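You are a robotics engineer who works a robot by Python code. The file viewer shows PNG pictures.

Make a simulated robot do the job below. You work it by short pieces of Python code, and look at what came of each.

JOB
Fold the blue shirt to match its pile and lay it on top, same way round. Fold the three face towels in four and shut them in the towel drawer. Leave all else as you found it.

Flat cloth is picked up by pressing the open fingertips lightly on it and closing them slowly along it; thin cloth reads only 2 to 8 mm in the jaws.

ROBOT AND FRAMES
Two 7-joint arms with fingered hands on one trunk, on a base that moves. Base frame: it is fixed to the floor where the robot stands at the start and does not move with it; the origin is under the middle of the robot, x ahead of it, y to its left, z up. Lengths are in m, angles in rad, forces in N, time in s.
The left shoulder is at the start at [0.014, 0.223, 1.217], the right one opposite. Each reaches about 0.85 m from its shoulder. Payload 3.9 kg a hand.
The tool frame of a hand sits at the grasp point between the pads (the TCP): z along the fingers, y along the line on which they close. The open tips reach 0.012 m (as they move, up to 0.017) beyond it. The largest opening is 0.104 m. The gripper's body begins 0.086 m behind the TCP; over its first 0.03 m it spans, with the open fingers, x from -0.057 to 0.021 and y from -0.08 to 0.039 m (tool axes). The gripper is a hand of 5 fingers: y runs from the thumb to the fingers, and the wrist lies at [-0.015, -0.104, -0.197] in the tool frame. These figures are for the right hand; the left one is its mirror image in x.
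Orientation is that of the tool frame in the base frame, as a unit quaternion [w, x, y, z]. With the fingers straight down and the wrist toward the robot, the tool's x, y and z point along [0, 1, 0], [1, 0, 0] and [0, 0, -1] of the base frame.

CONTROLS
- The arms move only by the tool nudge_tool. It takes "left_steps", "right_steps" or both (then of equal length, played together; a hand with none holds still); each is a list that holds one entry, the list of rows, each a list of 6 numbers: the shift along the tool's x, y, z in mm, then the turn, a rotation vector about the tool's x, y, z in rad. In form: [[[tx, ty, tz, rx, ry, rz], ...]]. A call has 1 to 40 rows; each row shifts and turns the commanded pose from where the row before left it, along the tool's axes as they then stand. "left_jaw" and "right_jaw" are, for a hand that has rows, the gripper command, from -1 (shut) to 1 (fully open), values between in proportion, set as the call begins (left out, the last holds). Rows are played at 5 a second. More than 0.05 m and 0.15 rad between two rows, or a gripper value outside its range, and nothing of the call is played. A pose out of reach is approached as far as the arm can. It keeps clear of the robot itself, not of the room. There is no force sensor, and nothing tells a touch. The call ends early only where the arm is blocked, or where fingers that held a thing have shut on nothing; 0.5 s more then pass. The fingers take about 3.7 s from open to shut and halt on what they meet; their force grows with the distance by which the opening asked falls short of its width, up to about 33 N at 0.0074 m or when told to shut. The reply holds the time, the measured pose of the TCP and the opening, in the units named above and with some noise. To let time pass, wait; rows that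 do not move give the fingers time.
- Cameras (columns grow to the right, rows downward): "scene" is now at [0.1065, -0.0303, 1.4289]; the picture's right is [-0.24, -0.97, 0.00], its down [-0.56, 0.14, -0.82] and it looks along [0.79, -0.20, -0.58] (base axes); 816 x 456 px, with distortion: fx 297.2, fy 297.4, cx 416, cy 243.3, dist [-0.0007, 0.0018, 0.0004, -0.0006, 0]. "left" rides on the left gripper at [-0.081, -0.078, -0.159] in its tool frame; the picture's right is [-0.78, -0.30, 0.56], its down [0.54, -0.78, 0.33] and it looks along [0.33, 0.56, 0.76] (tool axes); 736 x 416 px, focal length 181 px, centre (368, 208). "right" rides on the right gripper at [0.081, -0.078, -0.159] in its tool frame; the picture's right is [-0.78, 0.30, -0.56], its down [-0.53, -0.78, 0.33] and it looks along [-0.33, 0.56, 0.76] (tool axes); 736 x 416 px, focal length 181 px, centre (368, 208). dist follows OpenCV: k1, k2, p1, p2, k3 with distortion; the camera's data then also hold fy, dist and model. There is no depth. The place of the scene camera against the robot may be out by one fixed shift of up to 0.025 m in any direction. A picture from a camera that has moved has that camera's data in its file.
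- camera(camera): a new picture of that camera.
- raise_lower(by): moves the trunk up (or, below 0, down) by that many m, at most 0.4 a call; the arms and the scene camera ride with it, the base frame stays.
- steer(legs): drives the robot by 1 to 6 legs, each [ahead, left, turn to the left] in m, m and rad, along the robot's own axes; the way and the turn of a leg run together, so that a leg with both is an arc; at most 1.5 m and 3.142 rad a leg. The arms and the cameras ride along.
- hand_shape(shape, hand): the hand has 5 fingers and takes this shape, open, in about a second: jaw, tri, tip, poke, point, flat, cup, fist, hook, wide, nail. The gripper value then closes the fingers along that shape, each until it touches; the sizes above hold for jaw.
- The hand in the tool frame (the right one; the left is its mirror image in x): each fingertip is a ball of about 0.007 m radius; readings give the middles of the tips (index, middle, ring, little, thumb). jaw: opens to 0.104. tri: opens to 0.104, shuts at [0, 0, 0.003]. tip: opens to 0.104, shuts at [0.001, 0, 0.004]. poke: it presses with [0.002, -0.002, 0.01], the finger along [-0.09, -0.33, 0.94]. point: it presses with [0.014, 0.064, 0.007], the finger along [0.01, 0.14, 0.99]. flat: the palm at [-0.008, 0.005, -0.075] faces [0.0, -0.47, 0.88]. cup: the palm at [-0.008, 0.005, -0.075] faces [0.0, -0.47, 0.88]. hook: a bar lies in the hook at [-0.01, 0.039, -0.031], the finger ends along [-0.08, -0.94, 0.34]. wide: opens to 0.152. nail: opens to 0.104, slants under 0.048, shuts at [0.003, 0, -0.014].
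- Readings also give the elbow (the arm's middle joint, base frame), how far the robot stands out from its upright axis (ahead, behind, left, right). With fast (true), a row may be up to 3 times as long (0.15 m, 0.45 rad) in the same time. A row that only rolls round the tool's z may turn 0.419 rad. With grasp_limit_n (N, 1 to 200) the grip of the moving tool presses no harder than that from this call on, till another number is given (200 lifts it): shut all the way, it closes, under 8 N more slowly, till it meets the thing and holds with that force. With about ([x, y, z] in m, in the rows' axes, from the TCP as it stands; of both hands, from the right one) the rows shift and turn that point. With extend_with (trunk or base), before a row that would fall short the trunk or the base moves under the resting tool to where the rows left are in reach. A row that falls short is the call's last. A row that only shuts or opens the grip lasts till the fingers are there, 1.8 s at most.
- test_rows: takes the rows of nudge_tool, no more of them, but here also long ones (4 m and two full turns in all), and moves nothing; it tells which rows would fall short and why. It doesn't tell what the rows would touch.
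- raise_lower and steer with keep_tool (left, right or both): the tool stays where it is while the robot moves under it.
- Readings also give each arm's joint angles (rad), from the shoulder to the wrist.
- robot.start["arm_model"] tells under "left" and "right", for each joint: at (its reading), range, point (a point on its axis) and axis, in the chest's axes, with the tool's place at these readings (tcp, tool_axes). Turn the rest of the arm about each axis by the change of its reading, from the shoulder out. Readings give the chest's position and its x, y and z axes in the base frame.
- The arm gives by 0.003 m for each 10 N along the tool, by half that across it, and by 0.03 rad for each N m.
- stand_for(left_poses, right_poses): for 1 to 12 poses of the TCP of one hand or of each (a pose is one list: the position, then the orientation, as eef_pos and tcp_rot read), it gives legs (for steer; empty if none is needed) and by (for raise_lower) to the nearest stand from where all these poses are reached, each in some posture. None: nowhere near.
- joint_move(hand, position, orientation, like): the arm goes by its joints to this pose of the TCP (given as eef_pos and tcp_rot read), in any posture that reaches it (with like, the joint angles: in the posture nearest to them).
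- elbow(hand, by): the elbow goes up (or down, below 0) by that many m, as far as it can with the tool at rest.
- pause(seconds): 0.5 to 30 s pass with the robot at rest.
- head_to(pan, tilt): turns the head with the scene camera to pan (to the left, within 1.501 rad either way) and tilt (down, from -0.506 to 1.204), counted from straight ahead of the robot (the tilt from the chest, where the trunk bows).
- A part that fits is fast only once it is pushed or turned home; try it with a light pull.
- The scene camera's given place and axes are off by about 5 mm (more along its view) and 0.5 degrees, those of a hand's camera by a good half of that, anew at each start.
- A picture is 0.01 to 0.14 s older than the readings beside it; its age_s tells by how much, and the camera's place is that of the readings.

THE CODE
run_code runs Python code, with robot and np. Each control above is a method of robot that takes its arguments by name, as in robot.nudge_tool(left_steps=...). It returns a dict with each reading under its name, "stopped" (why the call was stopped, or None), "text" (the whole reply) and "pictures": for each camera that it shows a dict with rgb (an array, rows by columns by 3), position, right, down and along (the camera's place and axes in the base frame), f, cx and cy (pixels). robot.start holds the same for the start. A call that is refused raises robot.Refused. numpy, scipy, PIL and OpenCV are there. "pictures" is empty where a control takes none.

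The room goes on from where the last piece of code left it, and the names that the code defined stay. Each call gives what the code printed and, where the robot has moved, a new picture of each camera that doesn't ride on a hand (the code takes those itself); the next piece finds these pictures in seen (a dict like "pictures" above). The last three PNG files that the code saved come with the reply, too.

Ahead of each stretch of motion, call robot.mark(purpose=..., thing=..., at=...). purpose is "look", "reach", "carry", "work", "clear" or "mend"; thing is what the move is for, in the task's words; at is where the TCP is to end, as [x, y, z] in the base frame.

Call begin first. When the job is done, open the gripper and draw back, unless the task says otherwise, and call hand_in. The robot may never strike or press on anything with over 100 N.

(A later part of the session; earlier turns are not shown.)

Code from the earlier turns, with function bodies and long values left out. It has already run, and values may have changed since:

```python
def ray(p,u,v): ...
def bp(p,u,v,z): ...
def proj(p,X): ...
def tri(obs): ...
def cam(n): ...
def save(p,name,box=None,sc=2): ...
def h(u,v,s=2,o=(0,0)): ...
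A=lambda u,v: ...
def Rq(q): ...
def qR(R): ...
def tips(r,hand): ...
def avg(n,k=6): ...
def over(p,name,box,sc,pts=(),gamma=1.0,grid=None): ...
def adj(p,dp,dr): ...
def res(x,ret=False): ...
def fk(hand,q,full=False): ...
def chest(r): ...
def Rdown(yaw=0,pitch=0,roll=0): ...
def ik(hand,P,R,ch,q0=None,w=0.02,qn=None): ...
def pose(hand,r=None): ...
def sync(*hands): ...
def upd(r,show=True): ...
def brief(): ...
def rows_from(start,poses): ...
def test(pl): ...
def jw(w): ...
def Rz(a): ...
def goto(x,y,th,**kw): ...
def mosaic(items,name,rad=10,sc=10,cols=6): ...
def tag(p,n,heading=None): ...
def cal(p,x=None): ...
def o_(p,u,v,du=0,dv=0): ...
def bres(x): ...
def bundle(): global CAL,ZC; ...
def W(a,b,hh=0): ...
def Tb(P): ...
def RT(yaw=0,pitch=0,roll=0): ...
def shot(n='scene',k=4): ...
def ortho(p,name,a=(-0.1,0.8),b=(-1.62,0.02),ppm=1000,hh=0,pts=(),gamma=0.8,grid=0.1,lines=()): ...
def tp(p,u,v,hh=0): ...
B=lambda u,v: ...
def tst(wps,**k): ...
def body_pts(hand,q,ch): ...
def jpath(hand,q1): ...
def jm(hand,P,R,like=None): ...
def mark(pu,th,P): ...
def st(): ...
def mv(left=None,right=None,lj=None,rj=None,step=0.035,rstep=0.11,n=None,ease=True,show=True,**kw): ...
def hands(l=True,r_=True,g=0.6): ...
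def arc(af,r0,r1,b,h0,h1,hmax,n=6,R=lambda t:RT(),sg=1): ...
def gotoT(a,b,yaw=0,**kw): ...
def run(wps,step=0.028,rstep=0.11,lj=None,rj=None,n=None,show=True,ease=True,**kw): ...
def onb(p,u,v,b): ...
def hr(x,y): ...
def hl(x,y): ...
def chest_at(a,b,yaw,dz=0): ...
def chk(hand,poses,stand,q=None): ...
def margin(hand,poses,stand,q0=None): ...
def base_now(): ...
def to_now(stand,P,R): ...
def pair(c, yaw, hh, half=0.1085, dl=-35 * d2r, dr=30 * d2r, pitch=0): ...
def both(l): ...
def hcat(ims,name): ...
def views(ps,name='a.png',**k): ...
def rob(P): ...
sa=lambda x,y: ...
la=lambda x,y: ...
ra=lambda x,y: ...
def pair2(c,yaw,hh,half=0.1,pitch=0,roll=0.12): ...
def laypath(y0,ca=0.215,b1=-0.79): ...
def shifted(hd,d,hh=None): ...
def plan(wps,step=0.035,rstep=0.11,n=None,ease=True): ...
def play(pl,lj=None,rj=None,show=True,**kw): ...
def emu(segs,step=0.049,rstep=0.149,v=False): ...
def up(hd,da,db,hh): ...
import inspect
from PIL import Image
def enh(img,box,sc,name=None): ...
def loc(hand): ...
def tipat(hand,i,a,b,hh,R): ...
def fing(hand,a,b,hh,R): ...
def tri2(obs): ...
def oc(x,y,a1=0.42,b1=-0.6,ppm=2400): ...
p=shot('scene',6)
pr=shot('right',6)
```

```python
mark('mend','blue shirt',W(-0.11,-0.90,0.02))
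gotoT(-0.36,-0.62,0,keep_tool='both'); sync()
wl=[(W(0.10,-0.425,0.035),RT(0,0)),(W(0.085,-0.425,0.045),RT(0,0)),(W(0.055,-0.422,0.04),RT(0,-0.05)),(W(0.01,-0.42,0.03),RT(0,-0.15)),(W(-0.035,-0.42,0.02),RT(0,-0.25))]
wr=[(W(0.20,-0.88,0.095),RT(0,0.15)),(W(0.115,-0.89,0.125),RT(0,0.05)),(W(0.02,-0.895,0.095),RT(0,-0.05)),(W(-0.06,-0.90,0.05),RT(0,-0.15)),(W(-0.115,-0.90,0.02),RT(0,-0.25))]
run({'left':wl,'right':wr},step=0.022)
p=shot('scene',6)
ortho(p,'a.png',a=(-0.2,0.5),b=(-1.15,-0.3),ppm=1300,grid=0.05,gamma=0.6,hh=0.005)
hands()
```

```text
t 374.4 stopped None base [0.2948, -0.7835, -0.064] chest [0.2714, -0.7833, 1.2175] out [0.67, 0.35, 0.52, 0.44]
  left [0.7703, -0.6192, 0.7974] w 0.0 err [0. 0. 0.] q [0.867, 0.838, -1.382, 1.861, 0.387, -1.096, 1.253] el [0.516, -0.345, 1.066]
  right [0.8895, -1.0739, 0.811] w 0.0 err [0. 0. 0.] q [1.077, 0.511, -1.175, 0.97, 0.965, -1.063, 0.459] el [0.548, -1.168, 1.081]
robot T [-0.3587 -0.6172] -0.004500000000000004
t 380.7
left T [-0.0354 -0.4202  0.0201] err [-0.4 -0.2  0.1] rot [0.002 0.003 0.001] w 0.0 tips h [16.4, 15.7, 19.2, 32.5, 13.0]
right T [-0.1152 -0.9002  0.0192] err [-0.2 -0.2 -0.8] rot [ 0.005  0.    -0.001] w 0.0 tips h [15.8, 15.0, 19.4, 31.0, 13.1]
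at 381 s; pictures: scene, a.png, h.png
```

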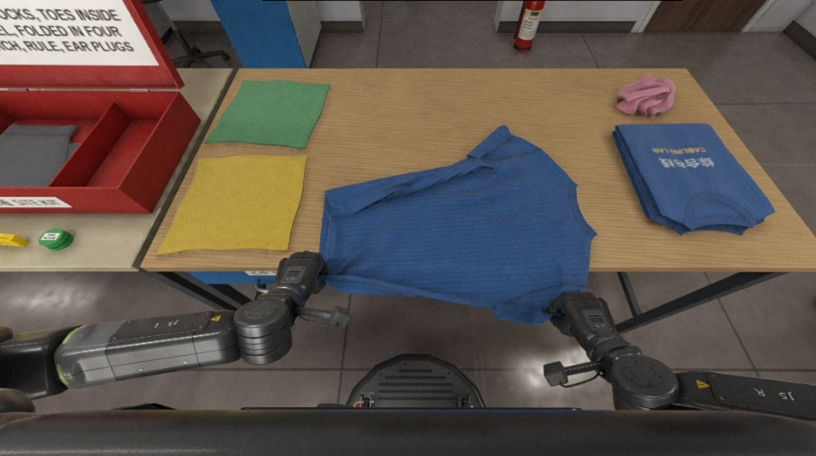

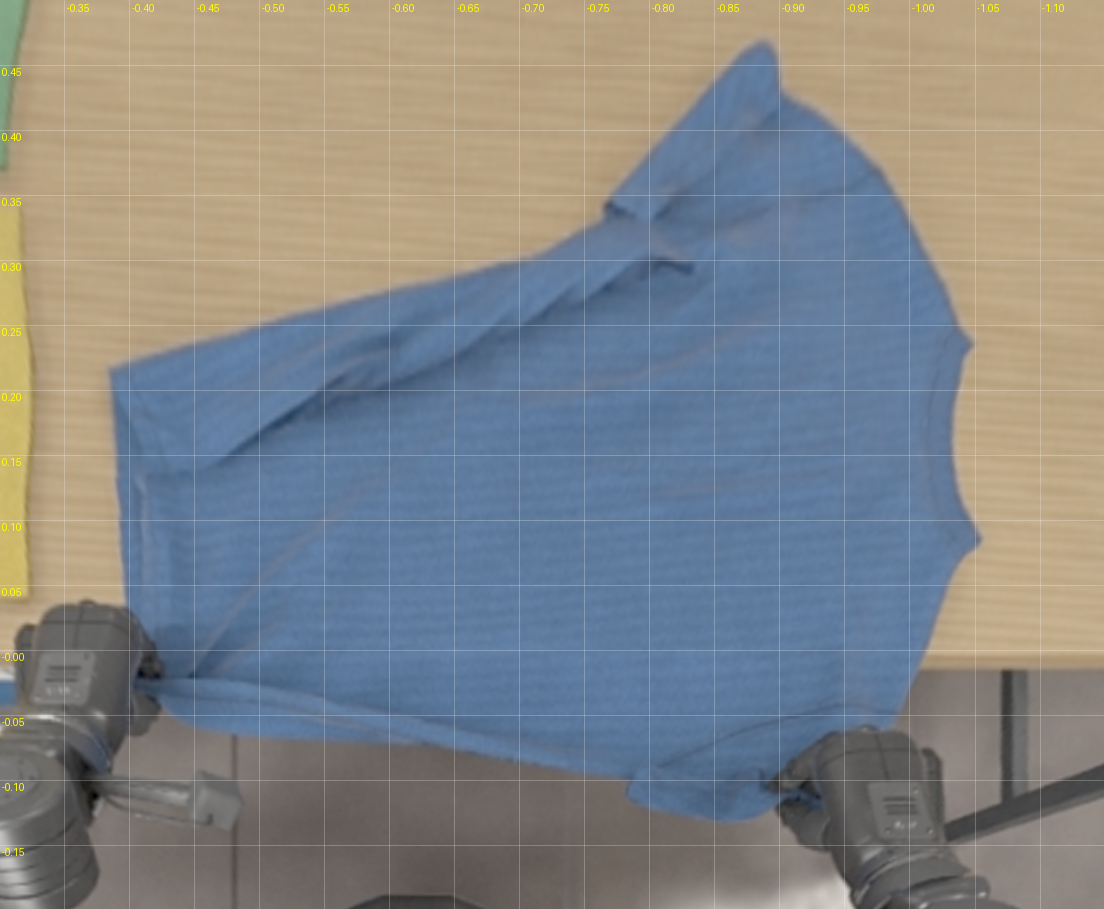

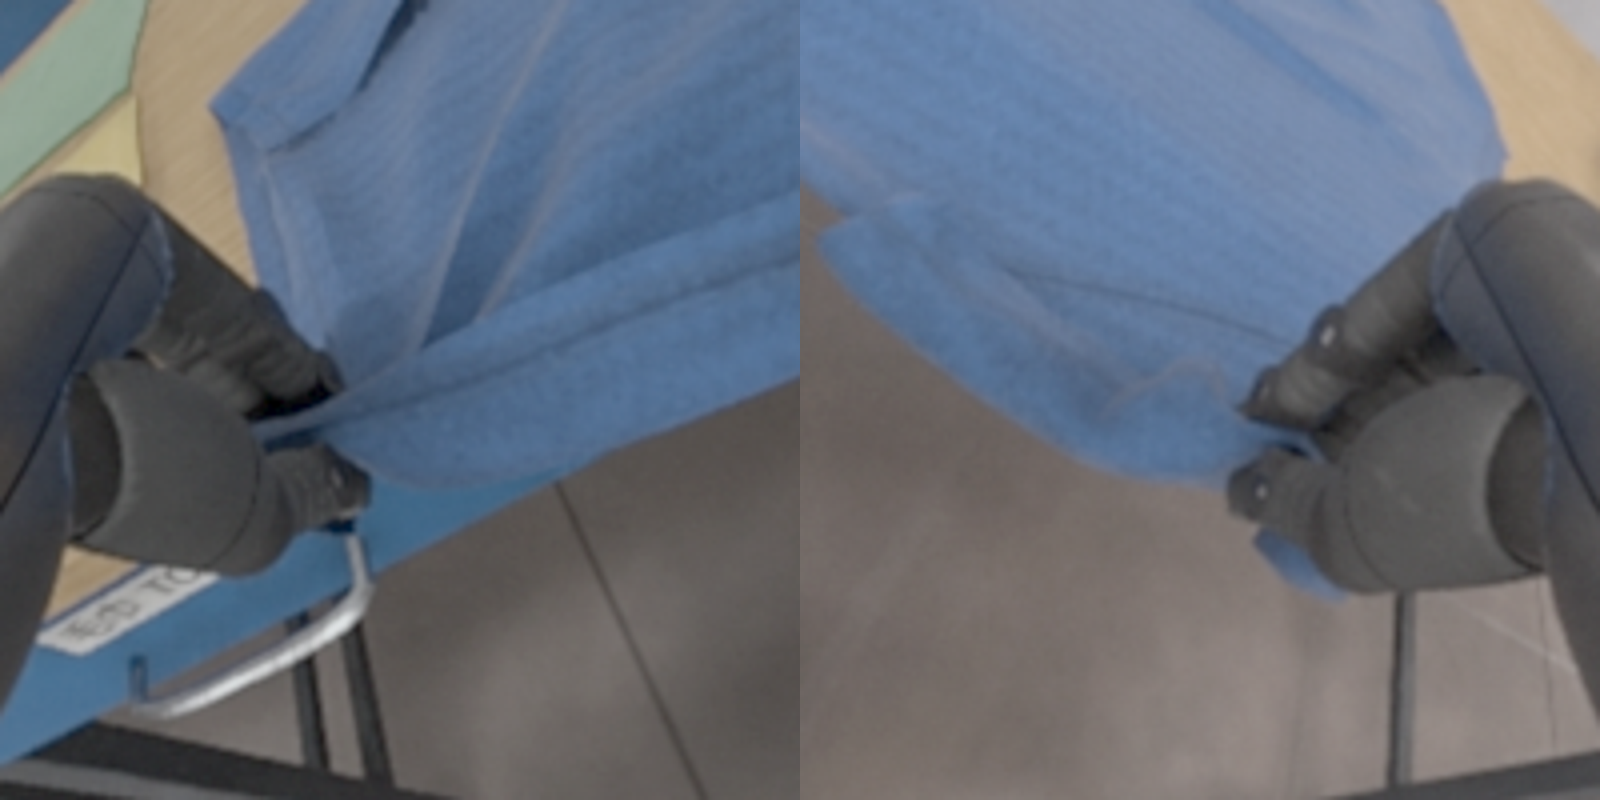

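```python
mark('mend','blue shirt',W(0.16,-0.43,0.06))
mv(left=[(W(-0.052,-0.42,0.024),RT(0,-0.2))],n=7,ease=False,lj=0.046,show=False)
run({'left':[(W(-0.04,-0.42,0.065),RT(0,-0.1)),(W(0.16,-0.43,0.06),RT(0.0,0.0))]},step=0.028)
p=shot('scene',6); pl=shot('left',6)
over(p,'a.png',(250,100,650,400),3.5,gamma=0.7)
ortho(pl,'b.png',a=(0.04,0.32),b=(-0.66,-0.34),ppm=3600,grid=0.02,gamma=0.7,hh=0.005)
hands()
```

```text
t 386.7
left T [ 0.1597 -0.4309  0.0599] err [-0.3 -0.9 -0.1] rot [ 0.001 -0.004  0.   ] w 0.046 tips h [54.8, 56.3, 60.5, 71.7, 57.4]
right T [-0.1145 -0.9005  0.0189] err [ 0.5 -0.5 -1.1] rot [ 0.003  0.002 -0.001] w 0.0 tips h [15.4, 14.7, 19.1, 30.7, 12.8]
at 387 s; pictures: scene, a.png, b.png, h.png
```

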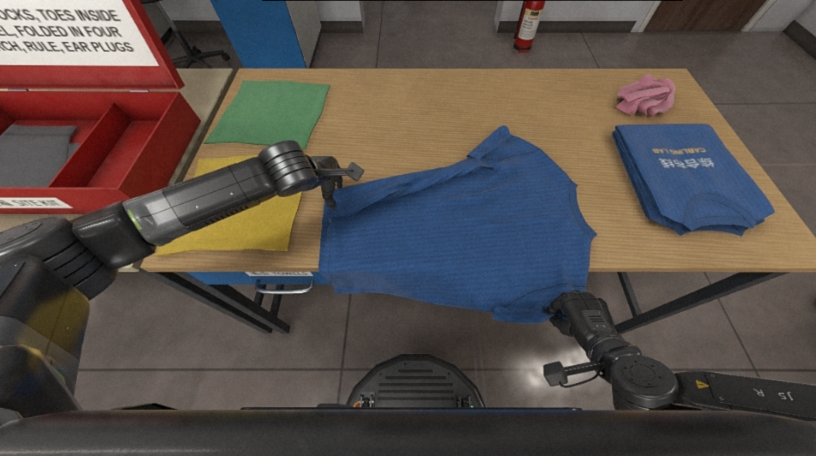

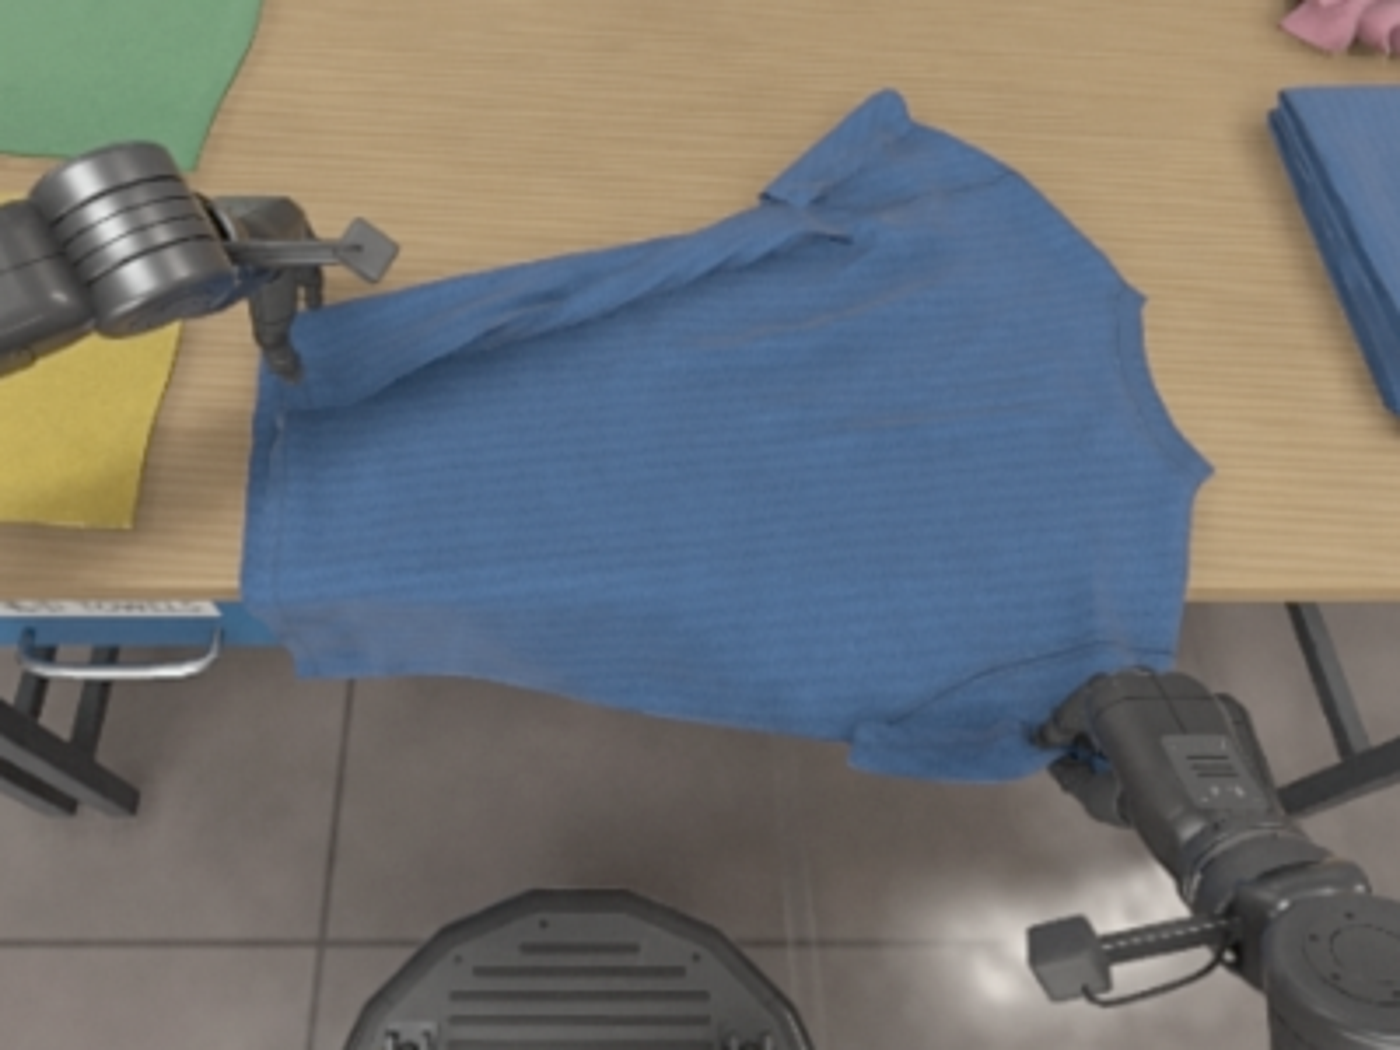

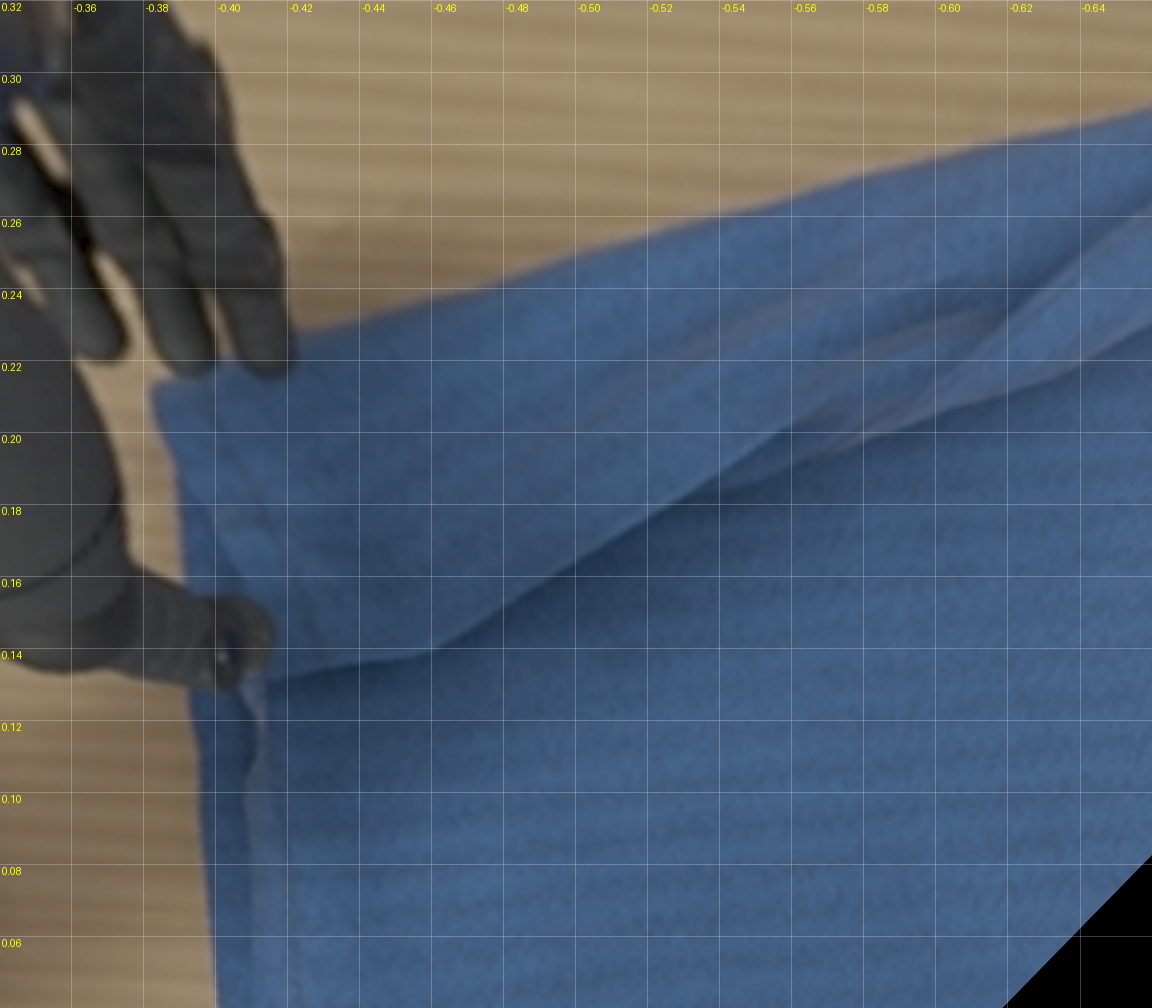

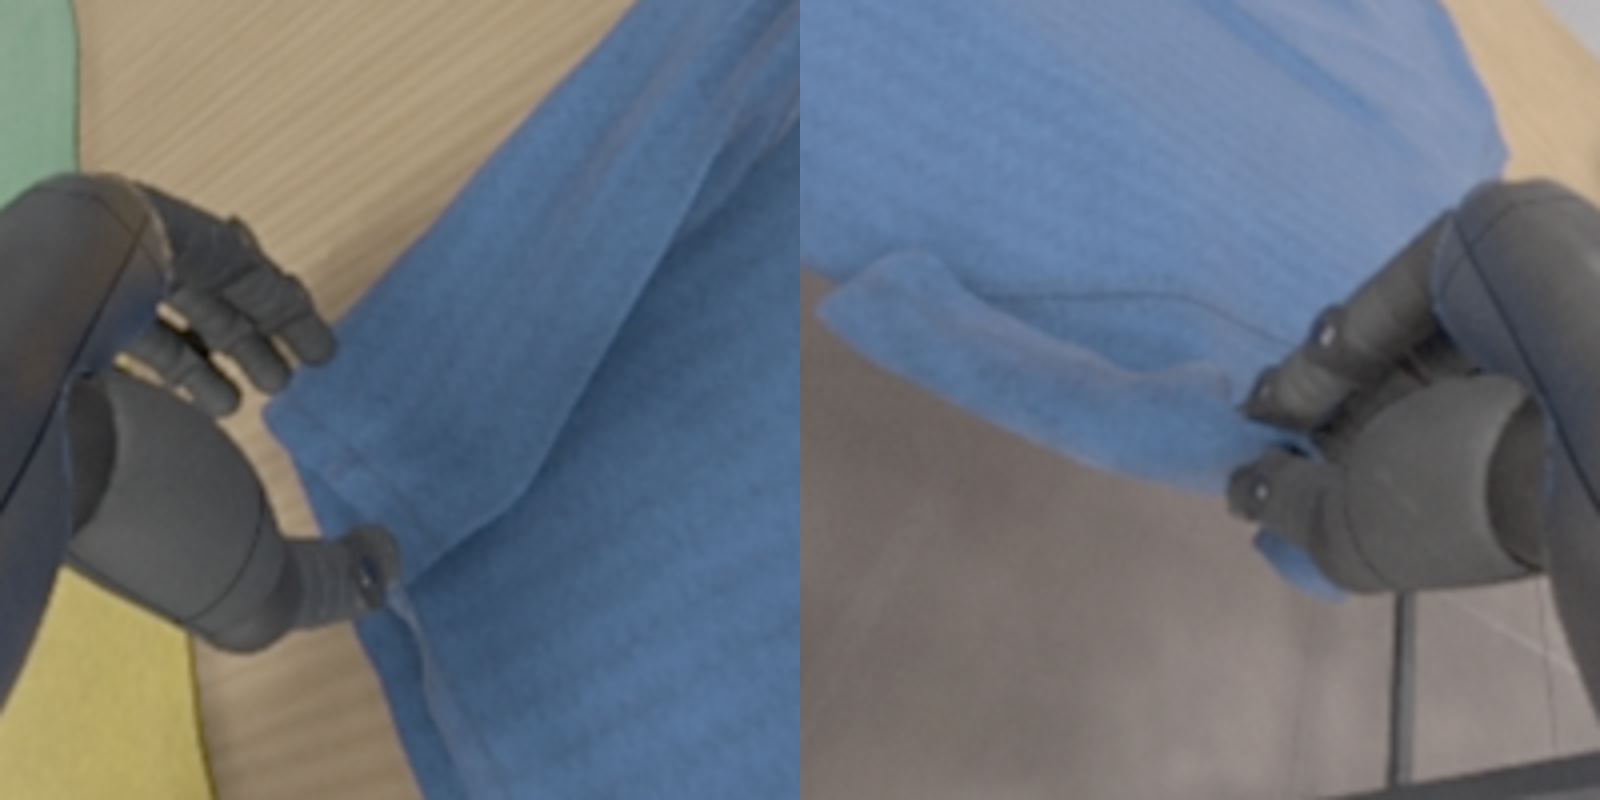

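```python
mark('mend','blue shirt',W(0.207,-0.44,0.0098))
run({'left':[(W(0.2,-0.44,0.045),RT(0,0)),(W(0.207,-0.44,0.028),RT(0,0))]},n=8,lj=0,show=False)
run({'left':[(W(0.207,-0.44,0.0098),RT(0,0))]},n=3,show=False)
mark('mend','blue shirt',W(0.05,-0.9,0.09))
mv(right=[(W(-0.13,-0.90,0.024),RT(0,-0.2))],n=7,ease=False,rj=0.046,show=False)
run({'right':[(W(-0.1,-0.9,0.07),RT(0.1,-0.1)),(W(0.12,-0.885,0.09),RT(0.4,0.0))]},step=0.03)
p=shot('scene',6)
over(p,'a.png',(250,100,650,400),3.5,gamma=0.7)
```

```text
NOT RUN: right hand would fall short: row 2 (row 2: joint 4 at its end (1 is at the shoulder); short by 0.007 m and 0.017 rad; another posture of the arm reaches the last pose; with extend_with the robot looks for a place from which the rows are in reach)
Traceback (most recent call last):
  File "code104", line 6, in <module>
    run({'right':[(W(-0.1,-0.9,0.07),RT(0.1,-0.1)),(W(0.12,-0.885,0.09),RT(0.4,0.0))]},step=0.03)
    ~~~^^^^^^^^^^^^^^^^^^^^^^^^^^^^^^^^^^^^^^^^^^^^^^^^^^^^^^^^^^^^^^^^^^^^^^^^^^^^^^^^^^^^^^^^^^
  File "code29", line 6, in run
    print('NOT RUN:',' | '.join(l for l in rr['text'].split('\n') if 'fingertips at' not in l)); raise RuntimeError('out of reach')
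                                                                                                 ^^^^^^^^^^^^^^^^^^^^^^^^^^^^^^^^^^
RuntimeError: out of reach
at 394 s; pictures: scene
```

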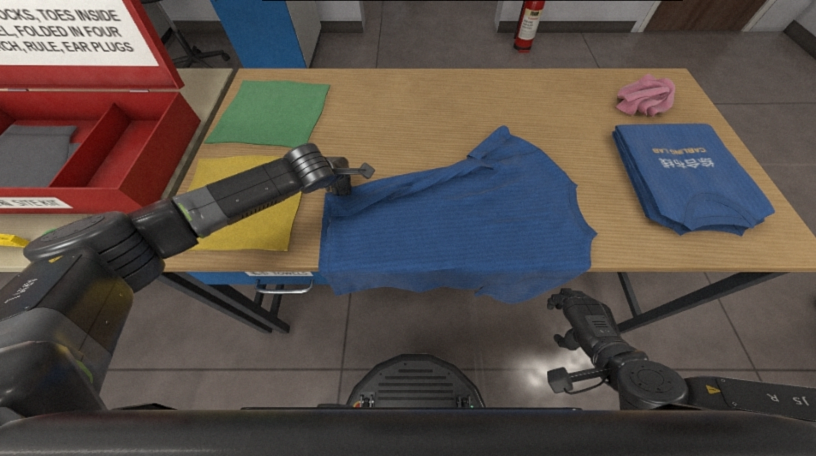

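```python
mark('reach','blue shirt',W(0.385,-0.865,0.07))
run({'right':[(W(-0.085,-0.9,0.045),RT(0.05,-0.08)),(W(0.0,-0.89,0.07),RT(0.25,0.0)),(W(0.18,-0.865,0.07),RT(0.7,0.0))]},step=0.033,rj=0.04,show=False)
gotoT(-0.155,-0.62,0,keep_tool='left'); sync(); st()
p=shot('scene',8); pr=shot('right',8)
ortho(p,'a.png',a=(-0.05,0.6),b=(-1.15,-0.3),ppm=1300,grid=0.05,gamma=0.6,hh=0.005)
ortho(pr,'b.png',a=(0.25,0.52),b=(-1.0,-0.7),ppm=4000,grid=0.02,gamma=0.7,hh=0.008)
hands()
```

```text
t 403.4 stopped None base [0.4969, -0.796, -0.06] chest [0.4731, -0.7984, 1.2179] out [0.61, 0.35, 0.54, 0.54]
  left [0.8705, -0.6416, 0.7956] w 0.0 err [0. 0. 0.] q [0.675, 0.922, -1.384, 2.166, 0.166, -1.26, 1.408] el [0.675, -0.337, 1.052]
  right [1.0206, -1.0763, 0.8535] w 0.04 err [0. 0. 0.] q [1.037, 0.892, -1.272, 1.475, 1.372, -0.766, -0.199] el [0.676, -1.277, 1.108]
robot T [-0.1562 -0.6177] -0.0005000000000000004
left T [ 0.2075 -0.4413  0.0116] err [0. 0. 0.] rot [0. 0. 0.] w 0.0 tips h [8.0, 7.9, 11.8, 23.5, 10.8]
right T [ 0.3832 -0.8663  0.0695] err [0. 0. 0.] rot [0. 0. 0.] w 0.04 tips h [65.9, 65.6, 68.7, 81.8, 66.3]
at 420 s; pictures: scene, a.png, b.png, h.png
```

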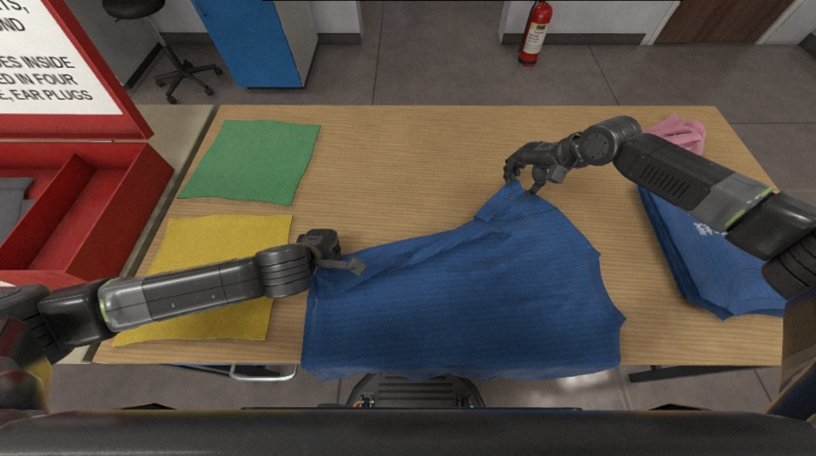

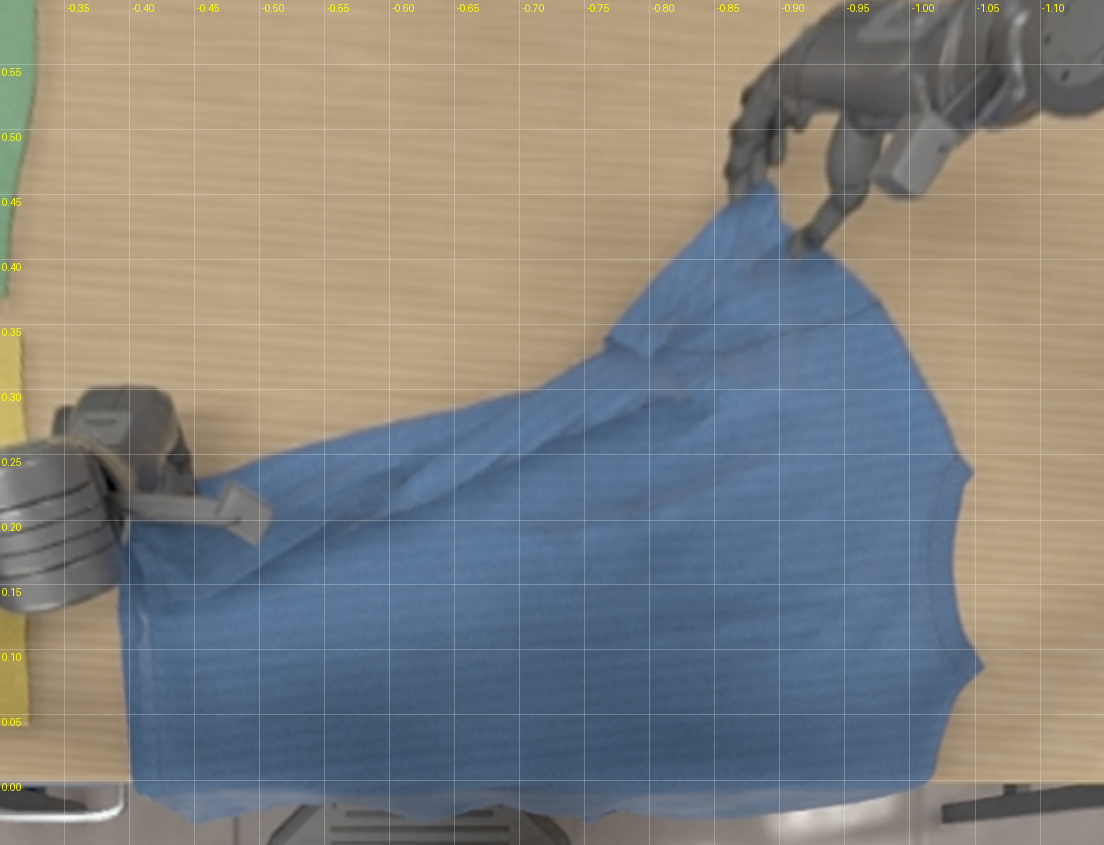

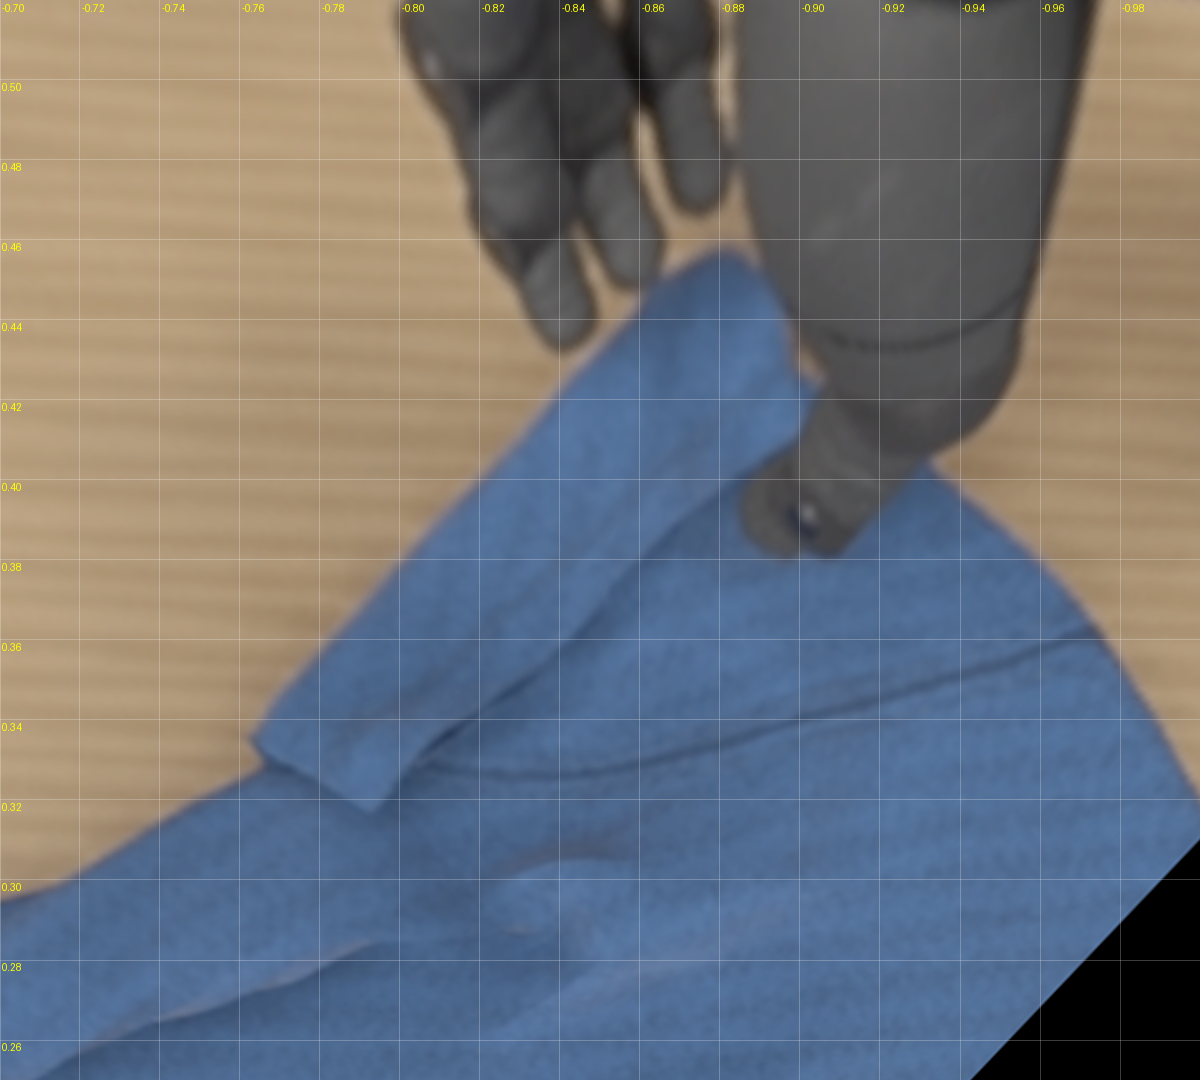

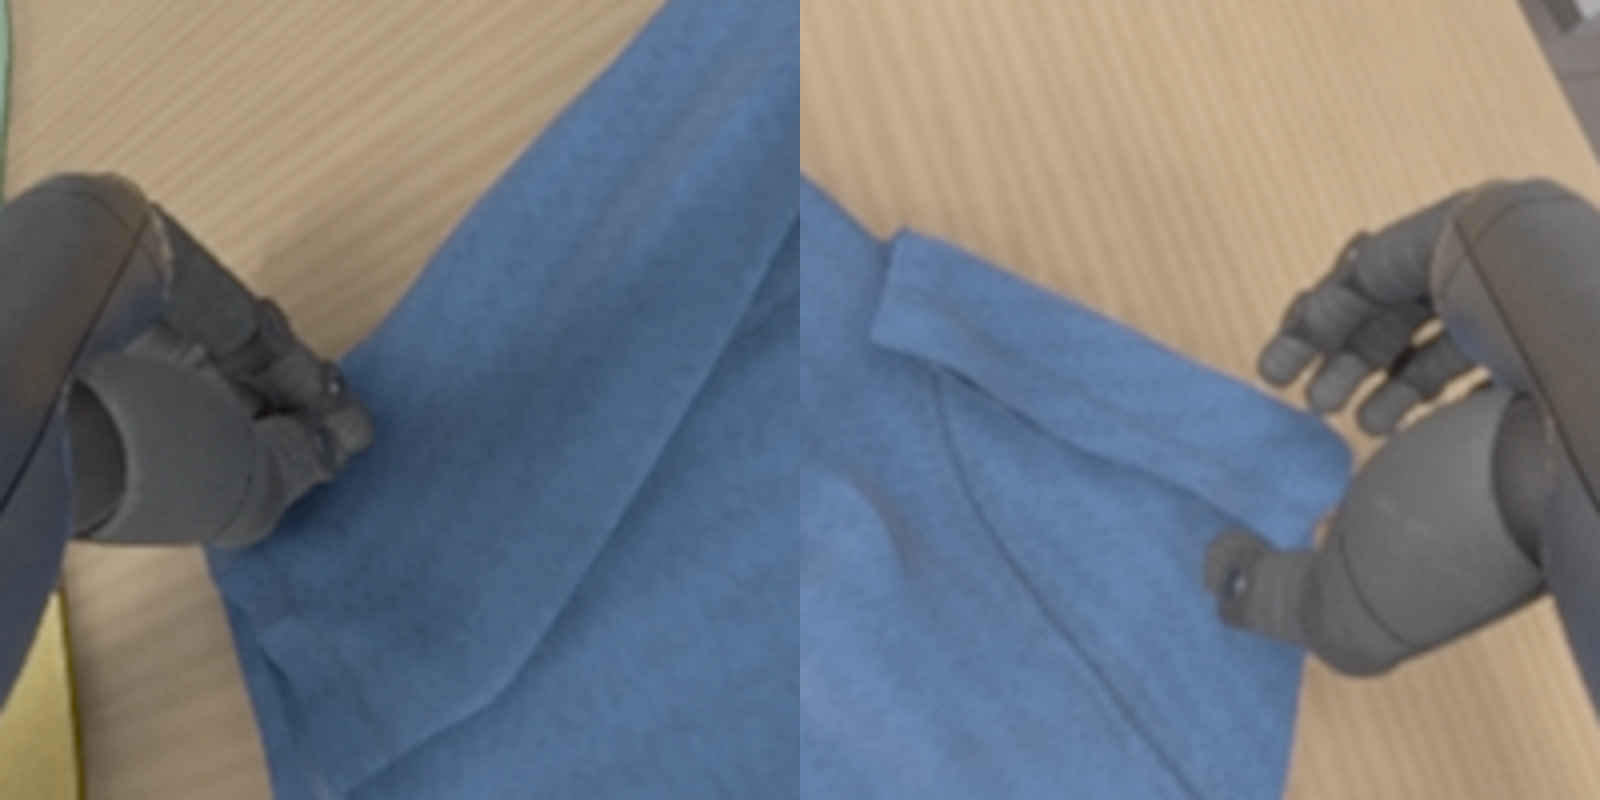

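```python
Rc=RT(0.8,-0.044)
mark('reach','blue shirt',W(0.404,-0.8715,0.0112))
run({'right':[(W(0.402,-0.871,0.035),Rc),(W(0.404,-0.8715,0.0112),Rc)]},step=0.015,rj=0.034)
hands(); Image.open('h.png').save('h0.png')
mv(right=[shifted('right',0.0165,0.0112)],n=7,ease=False,rj=0,show=False)
mark('work','blue shirt',W(0.47,-0.84,0.04))
run({'right':[up('right',0.02,0.015,0.04)]},n=3)
p=shot('scene',6)
ortho(p,'a.png',a=(-0.05,0.6),b=(-1.15,-0.3),ppm=1300,grid=0.05,gamma=0.6,hh=0.005)
hands()
```

```text
t 423.1
left T [ 0.2078 -0.4414  0.0123] err [ 0.3 -0.1  0.7] rot [0.    0.003 0.001] w 0.0 tips h [8.7, 8.6, 12.5, 24.2, 11.5]
right T [ 0.4045 -0.8712  0.0122] err [0.5 0.3 1. ] rot [ 0.003 -0.002 -0.006] w 0.0343 tips h [8.8, 10.2, 13.3, 26.2, 8.0]
t 432.4
left T [ 0.2076 -0.4414  0.012 ] err [ 0.1 -0.1  0.4] rot [0.    0.003 0.001] w 0.0 tips h [8.4, 8.3, 12.2, 23.9, 11.2]
right T [ 0.4353 -0.8444  0.0393] err [-0.2  0.3 -0.7] rot [0.    0.002 0.002] w 0.0 tips h [34.2, 34.4, 38.4, 51.4, 34.5]
at 442 s; pictures: scene, h0.png, a.png, h.png
```

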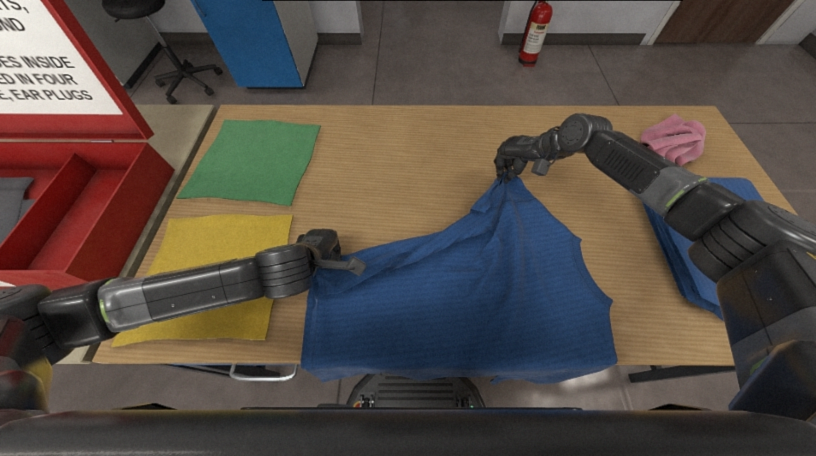

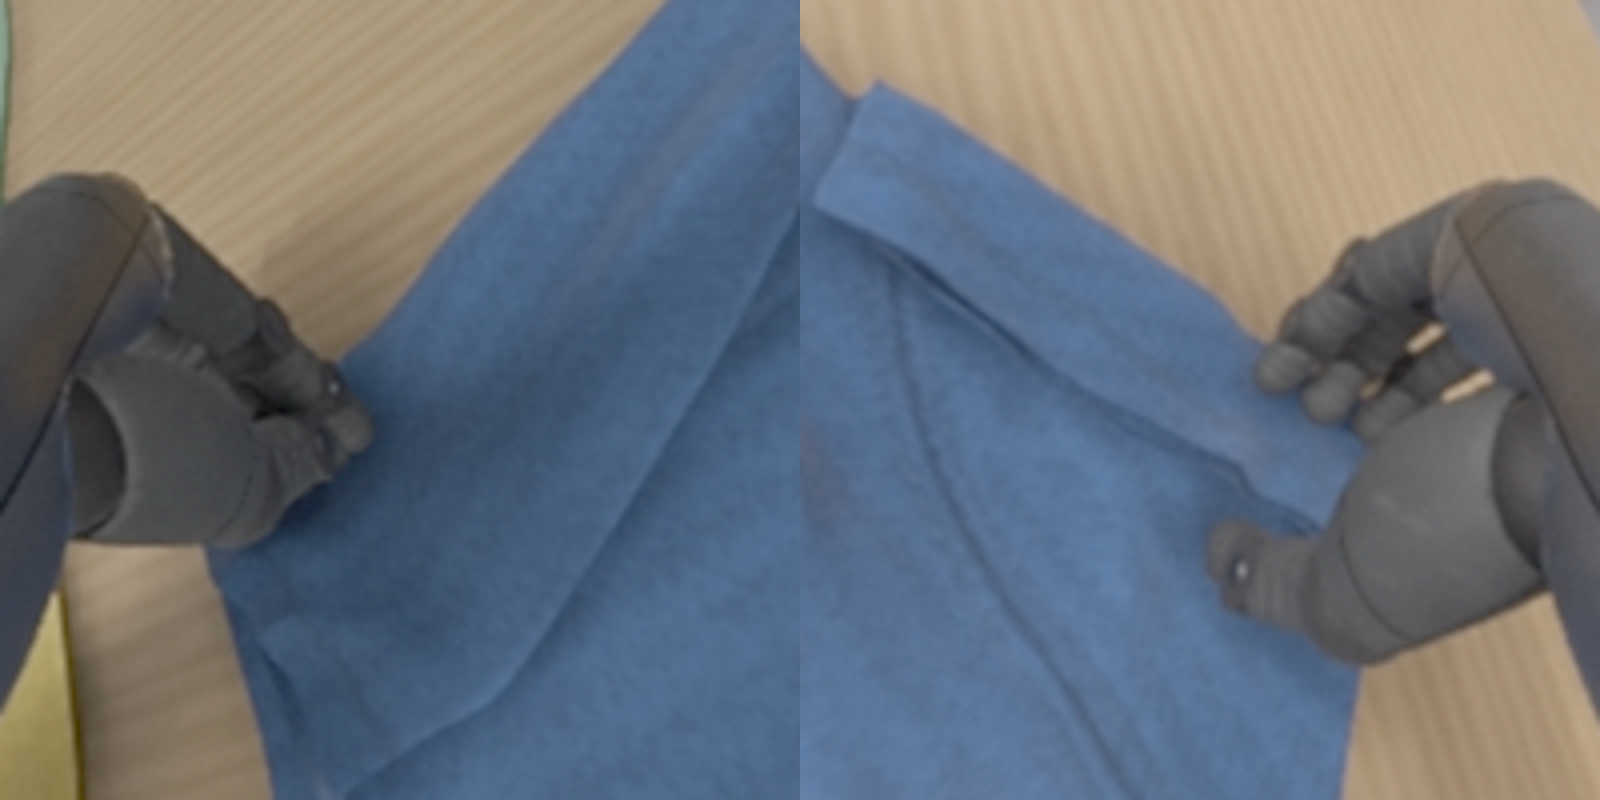

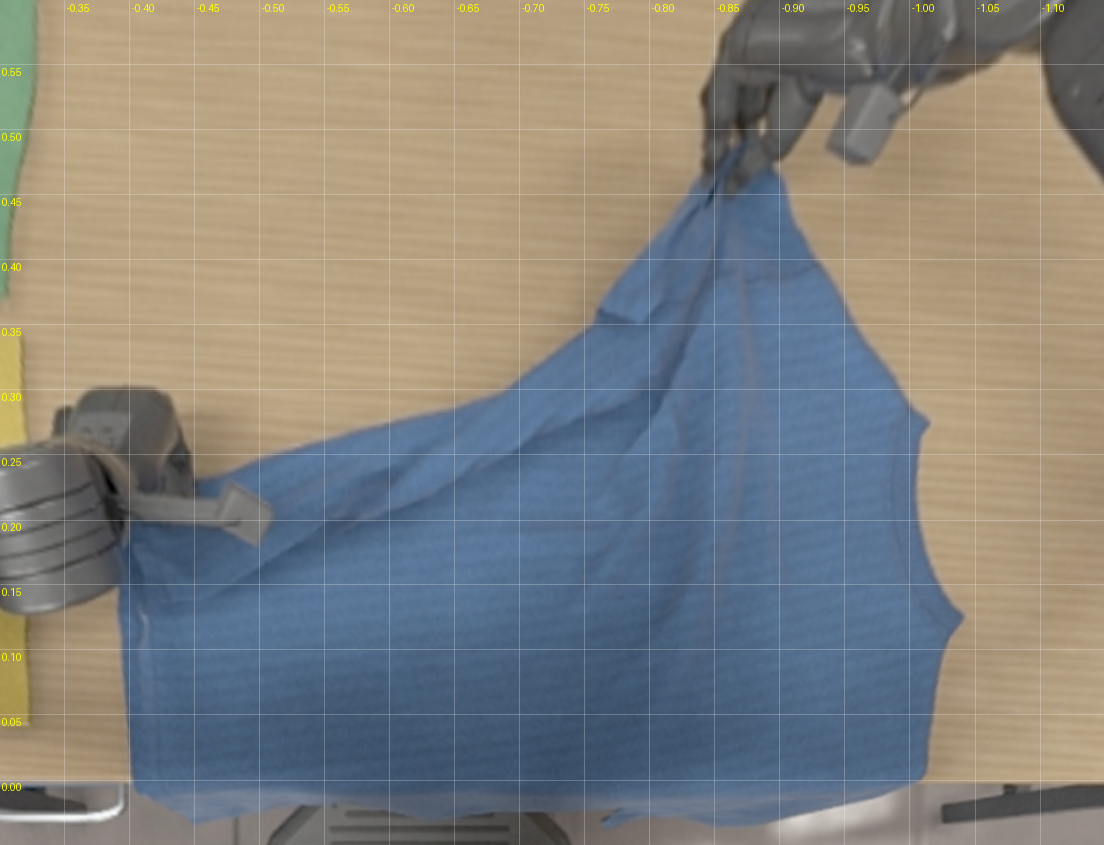

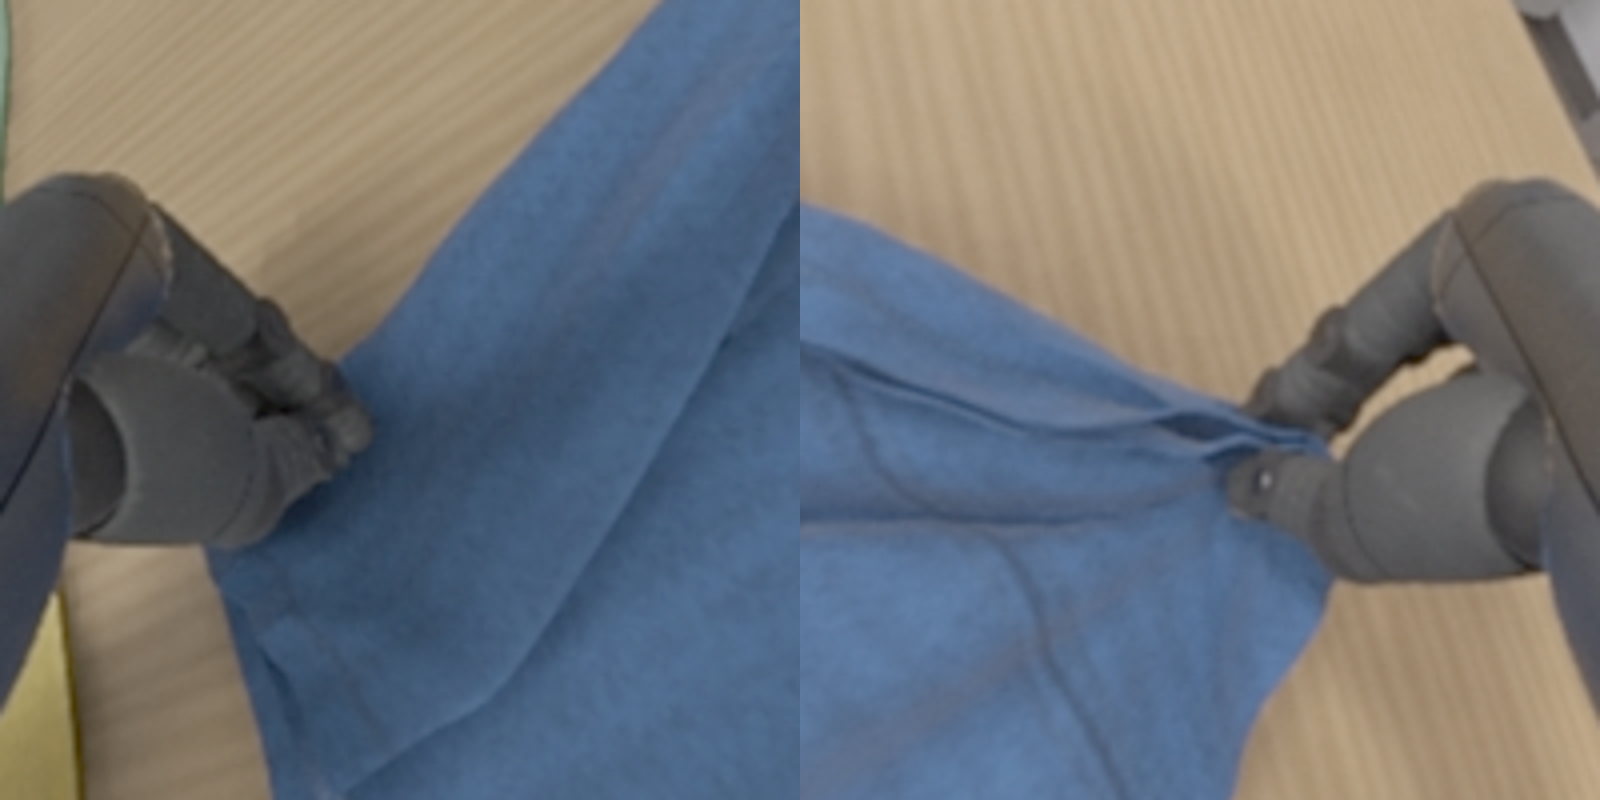

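```python
mark('mend','blue shirt',W(0.52,-0.81,0.06))
Rc=RT(0.6,0.0)
run({'right':[(W(0.436,-0.868,0.03),RT(0.7,0)),(W(0.432,-0.882,0.0165),Rc)]},step=0.012,show=False)
Rw=RT(0.55,-0.3)
mv(right=[tipat('right',4,0.426,-0.886,0.0125,Rw)],n=8,ease=False,rj=0.046,show=False)
hands(); Image.open('h.png').save('h0.png')
run({'right':[tipat('right',4,0.475,-0.848,0.0115,Rw),tipat('right',4,0.525,-0.81,0.0115,Rw),tipat('right',4,0.53,-0.81,0.045,RT(0.5,-0.3)),(W(0.49,-0.85,0.06),RT(0.5,-0.05))]},step=0.017)
p=shot('scene',6); pr=shot('right',6)
ortho(p,'a.png',a=(-0.05,0.6),b=(-1.15,-0.3),ppm=1300,grid=0.05,gamma=0.6,hh=0.005)
ortho(pr,'b.png',a=(0.32,0.6),b=(-1.0,-0.7),ppm=3600,grid=0.02,gamma=0.7,hh=0.003)
```

```text
t 456.3
left T [ 0.2078 -0.4413  0.0119] err [0.3 0.  0.3] rot [0.    0.006 0.001] w 0.0 tips h [8.3, 8.2, 12.1, 23.8, 10.7]
right T [ 0.4907 -0.8492  0.0594] err [ 0.7  0.8 -0.6] rot [ 0.003  0.001 -0.004] w 0.0463 tips h [57.5, 56.5, 59.5, 73.0, 55.6]
at 465 s; pictures: scene, h0.png, a.png, b.png
```

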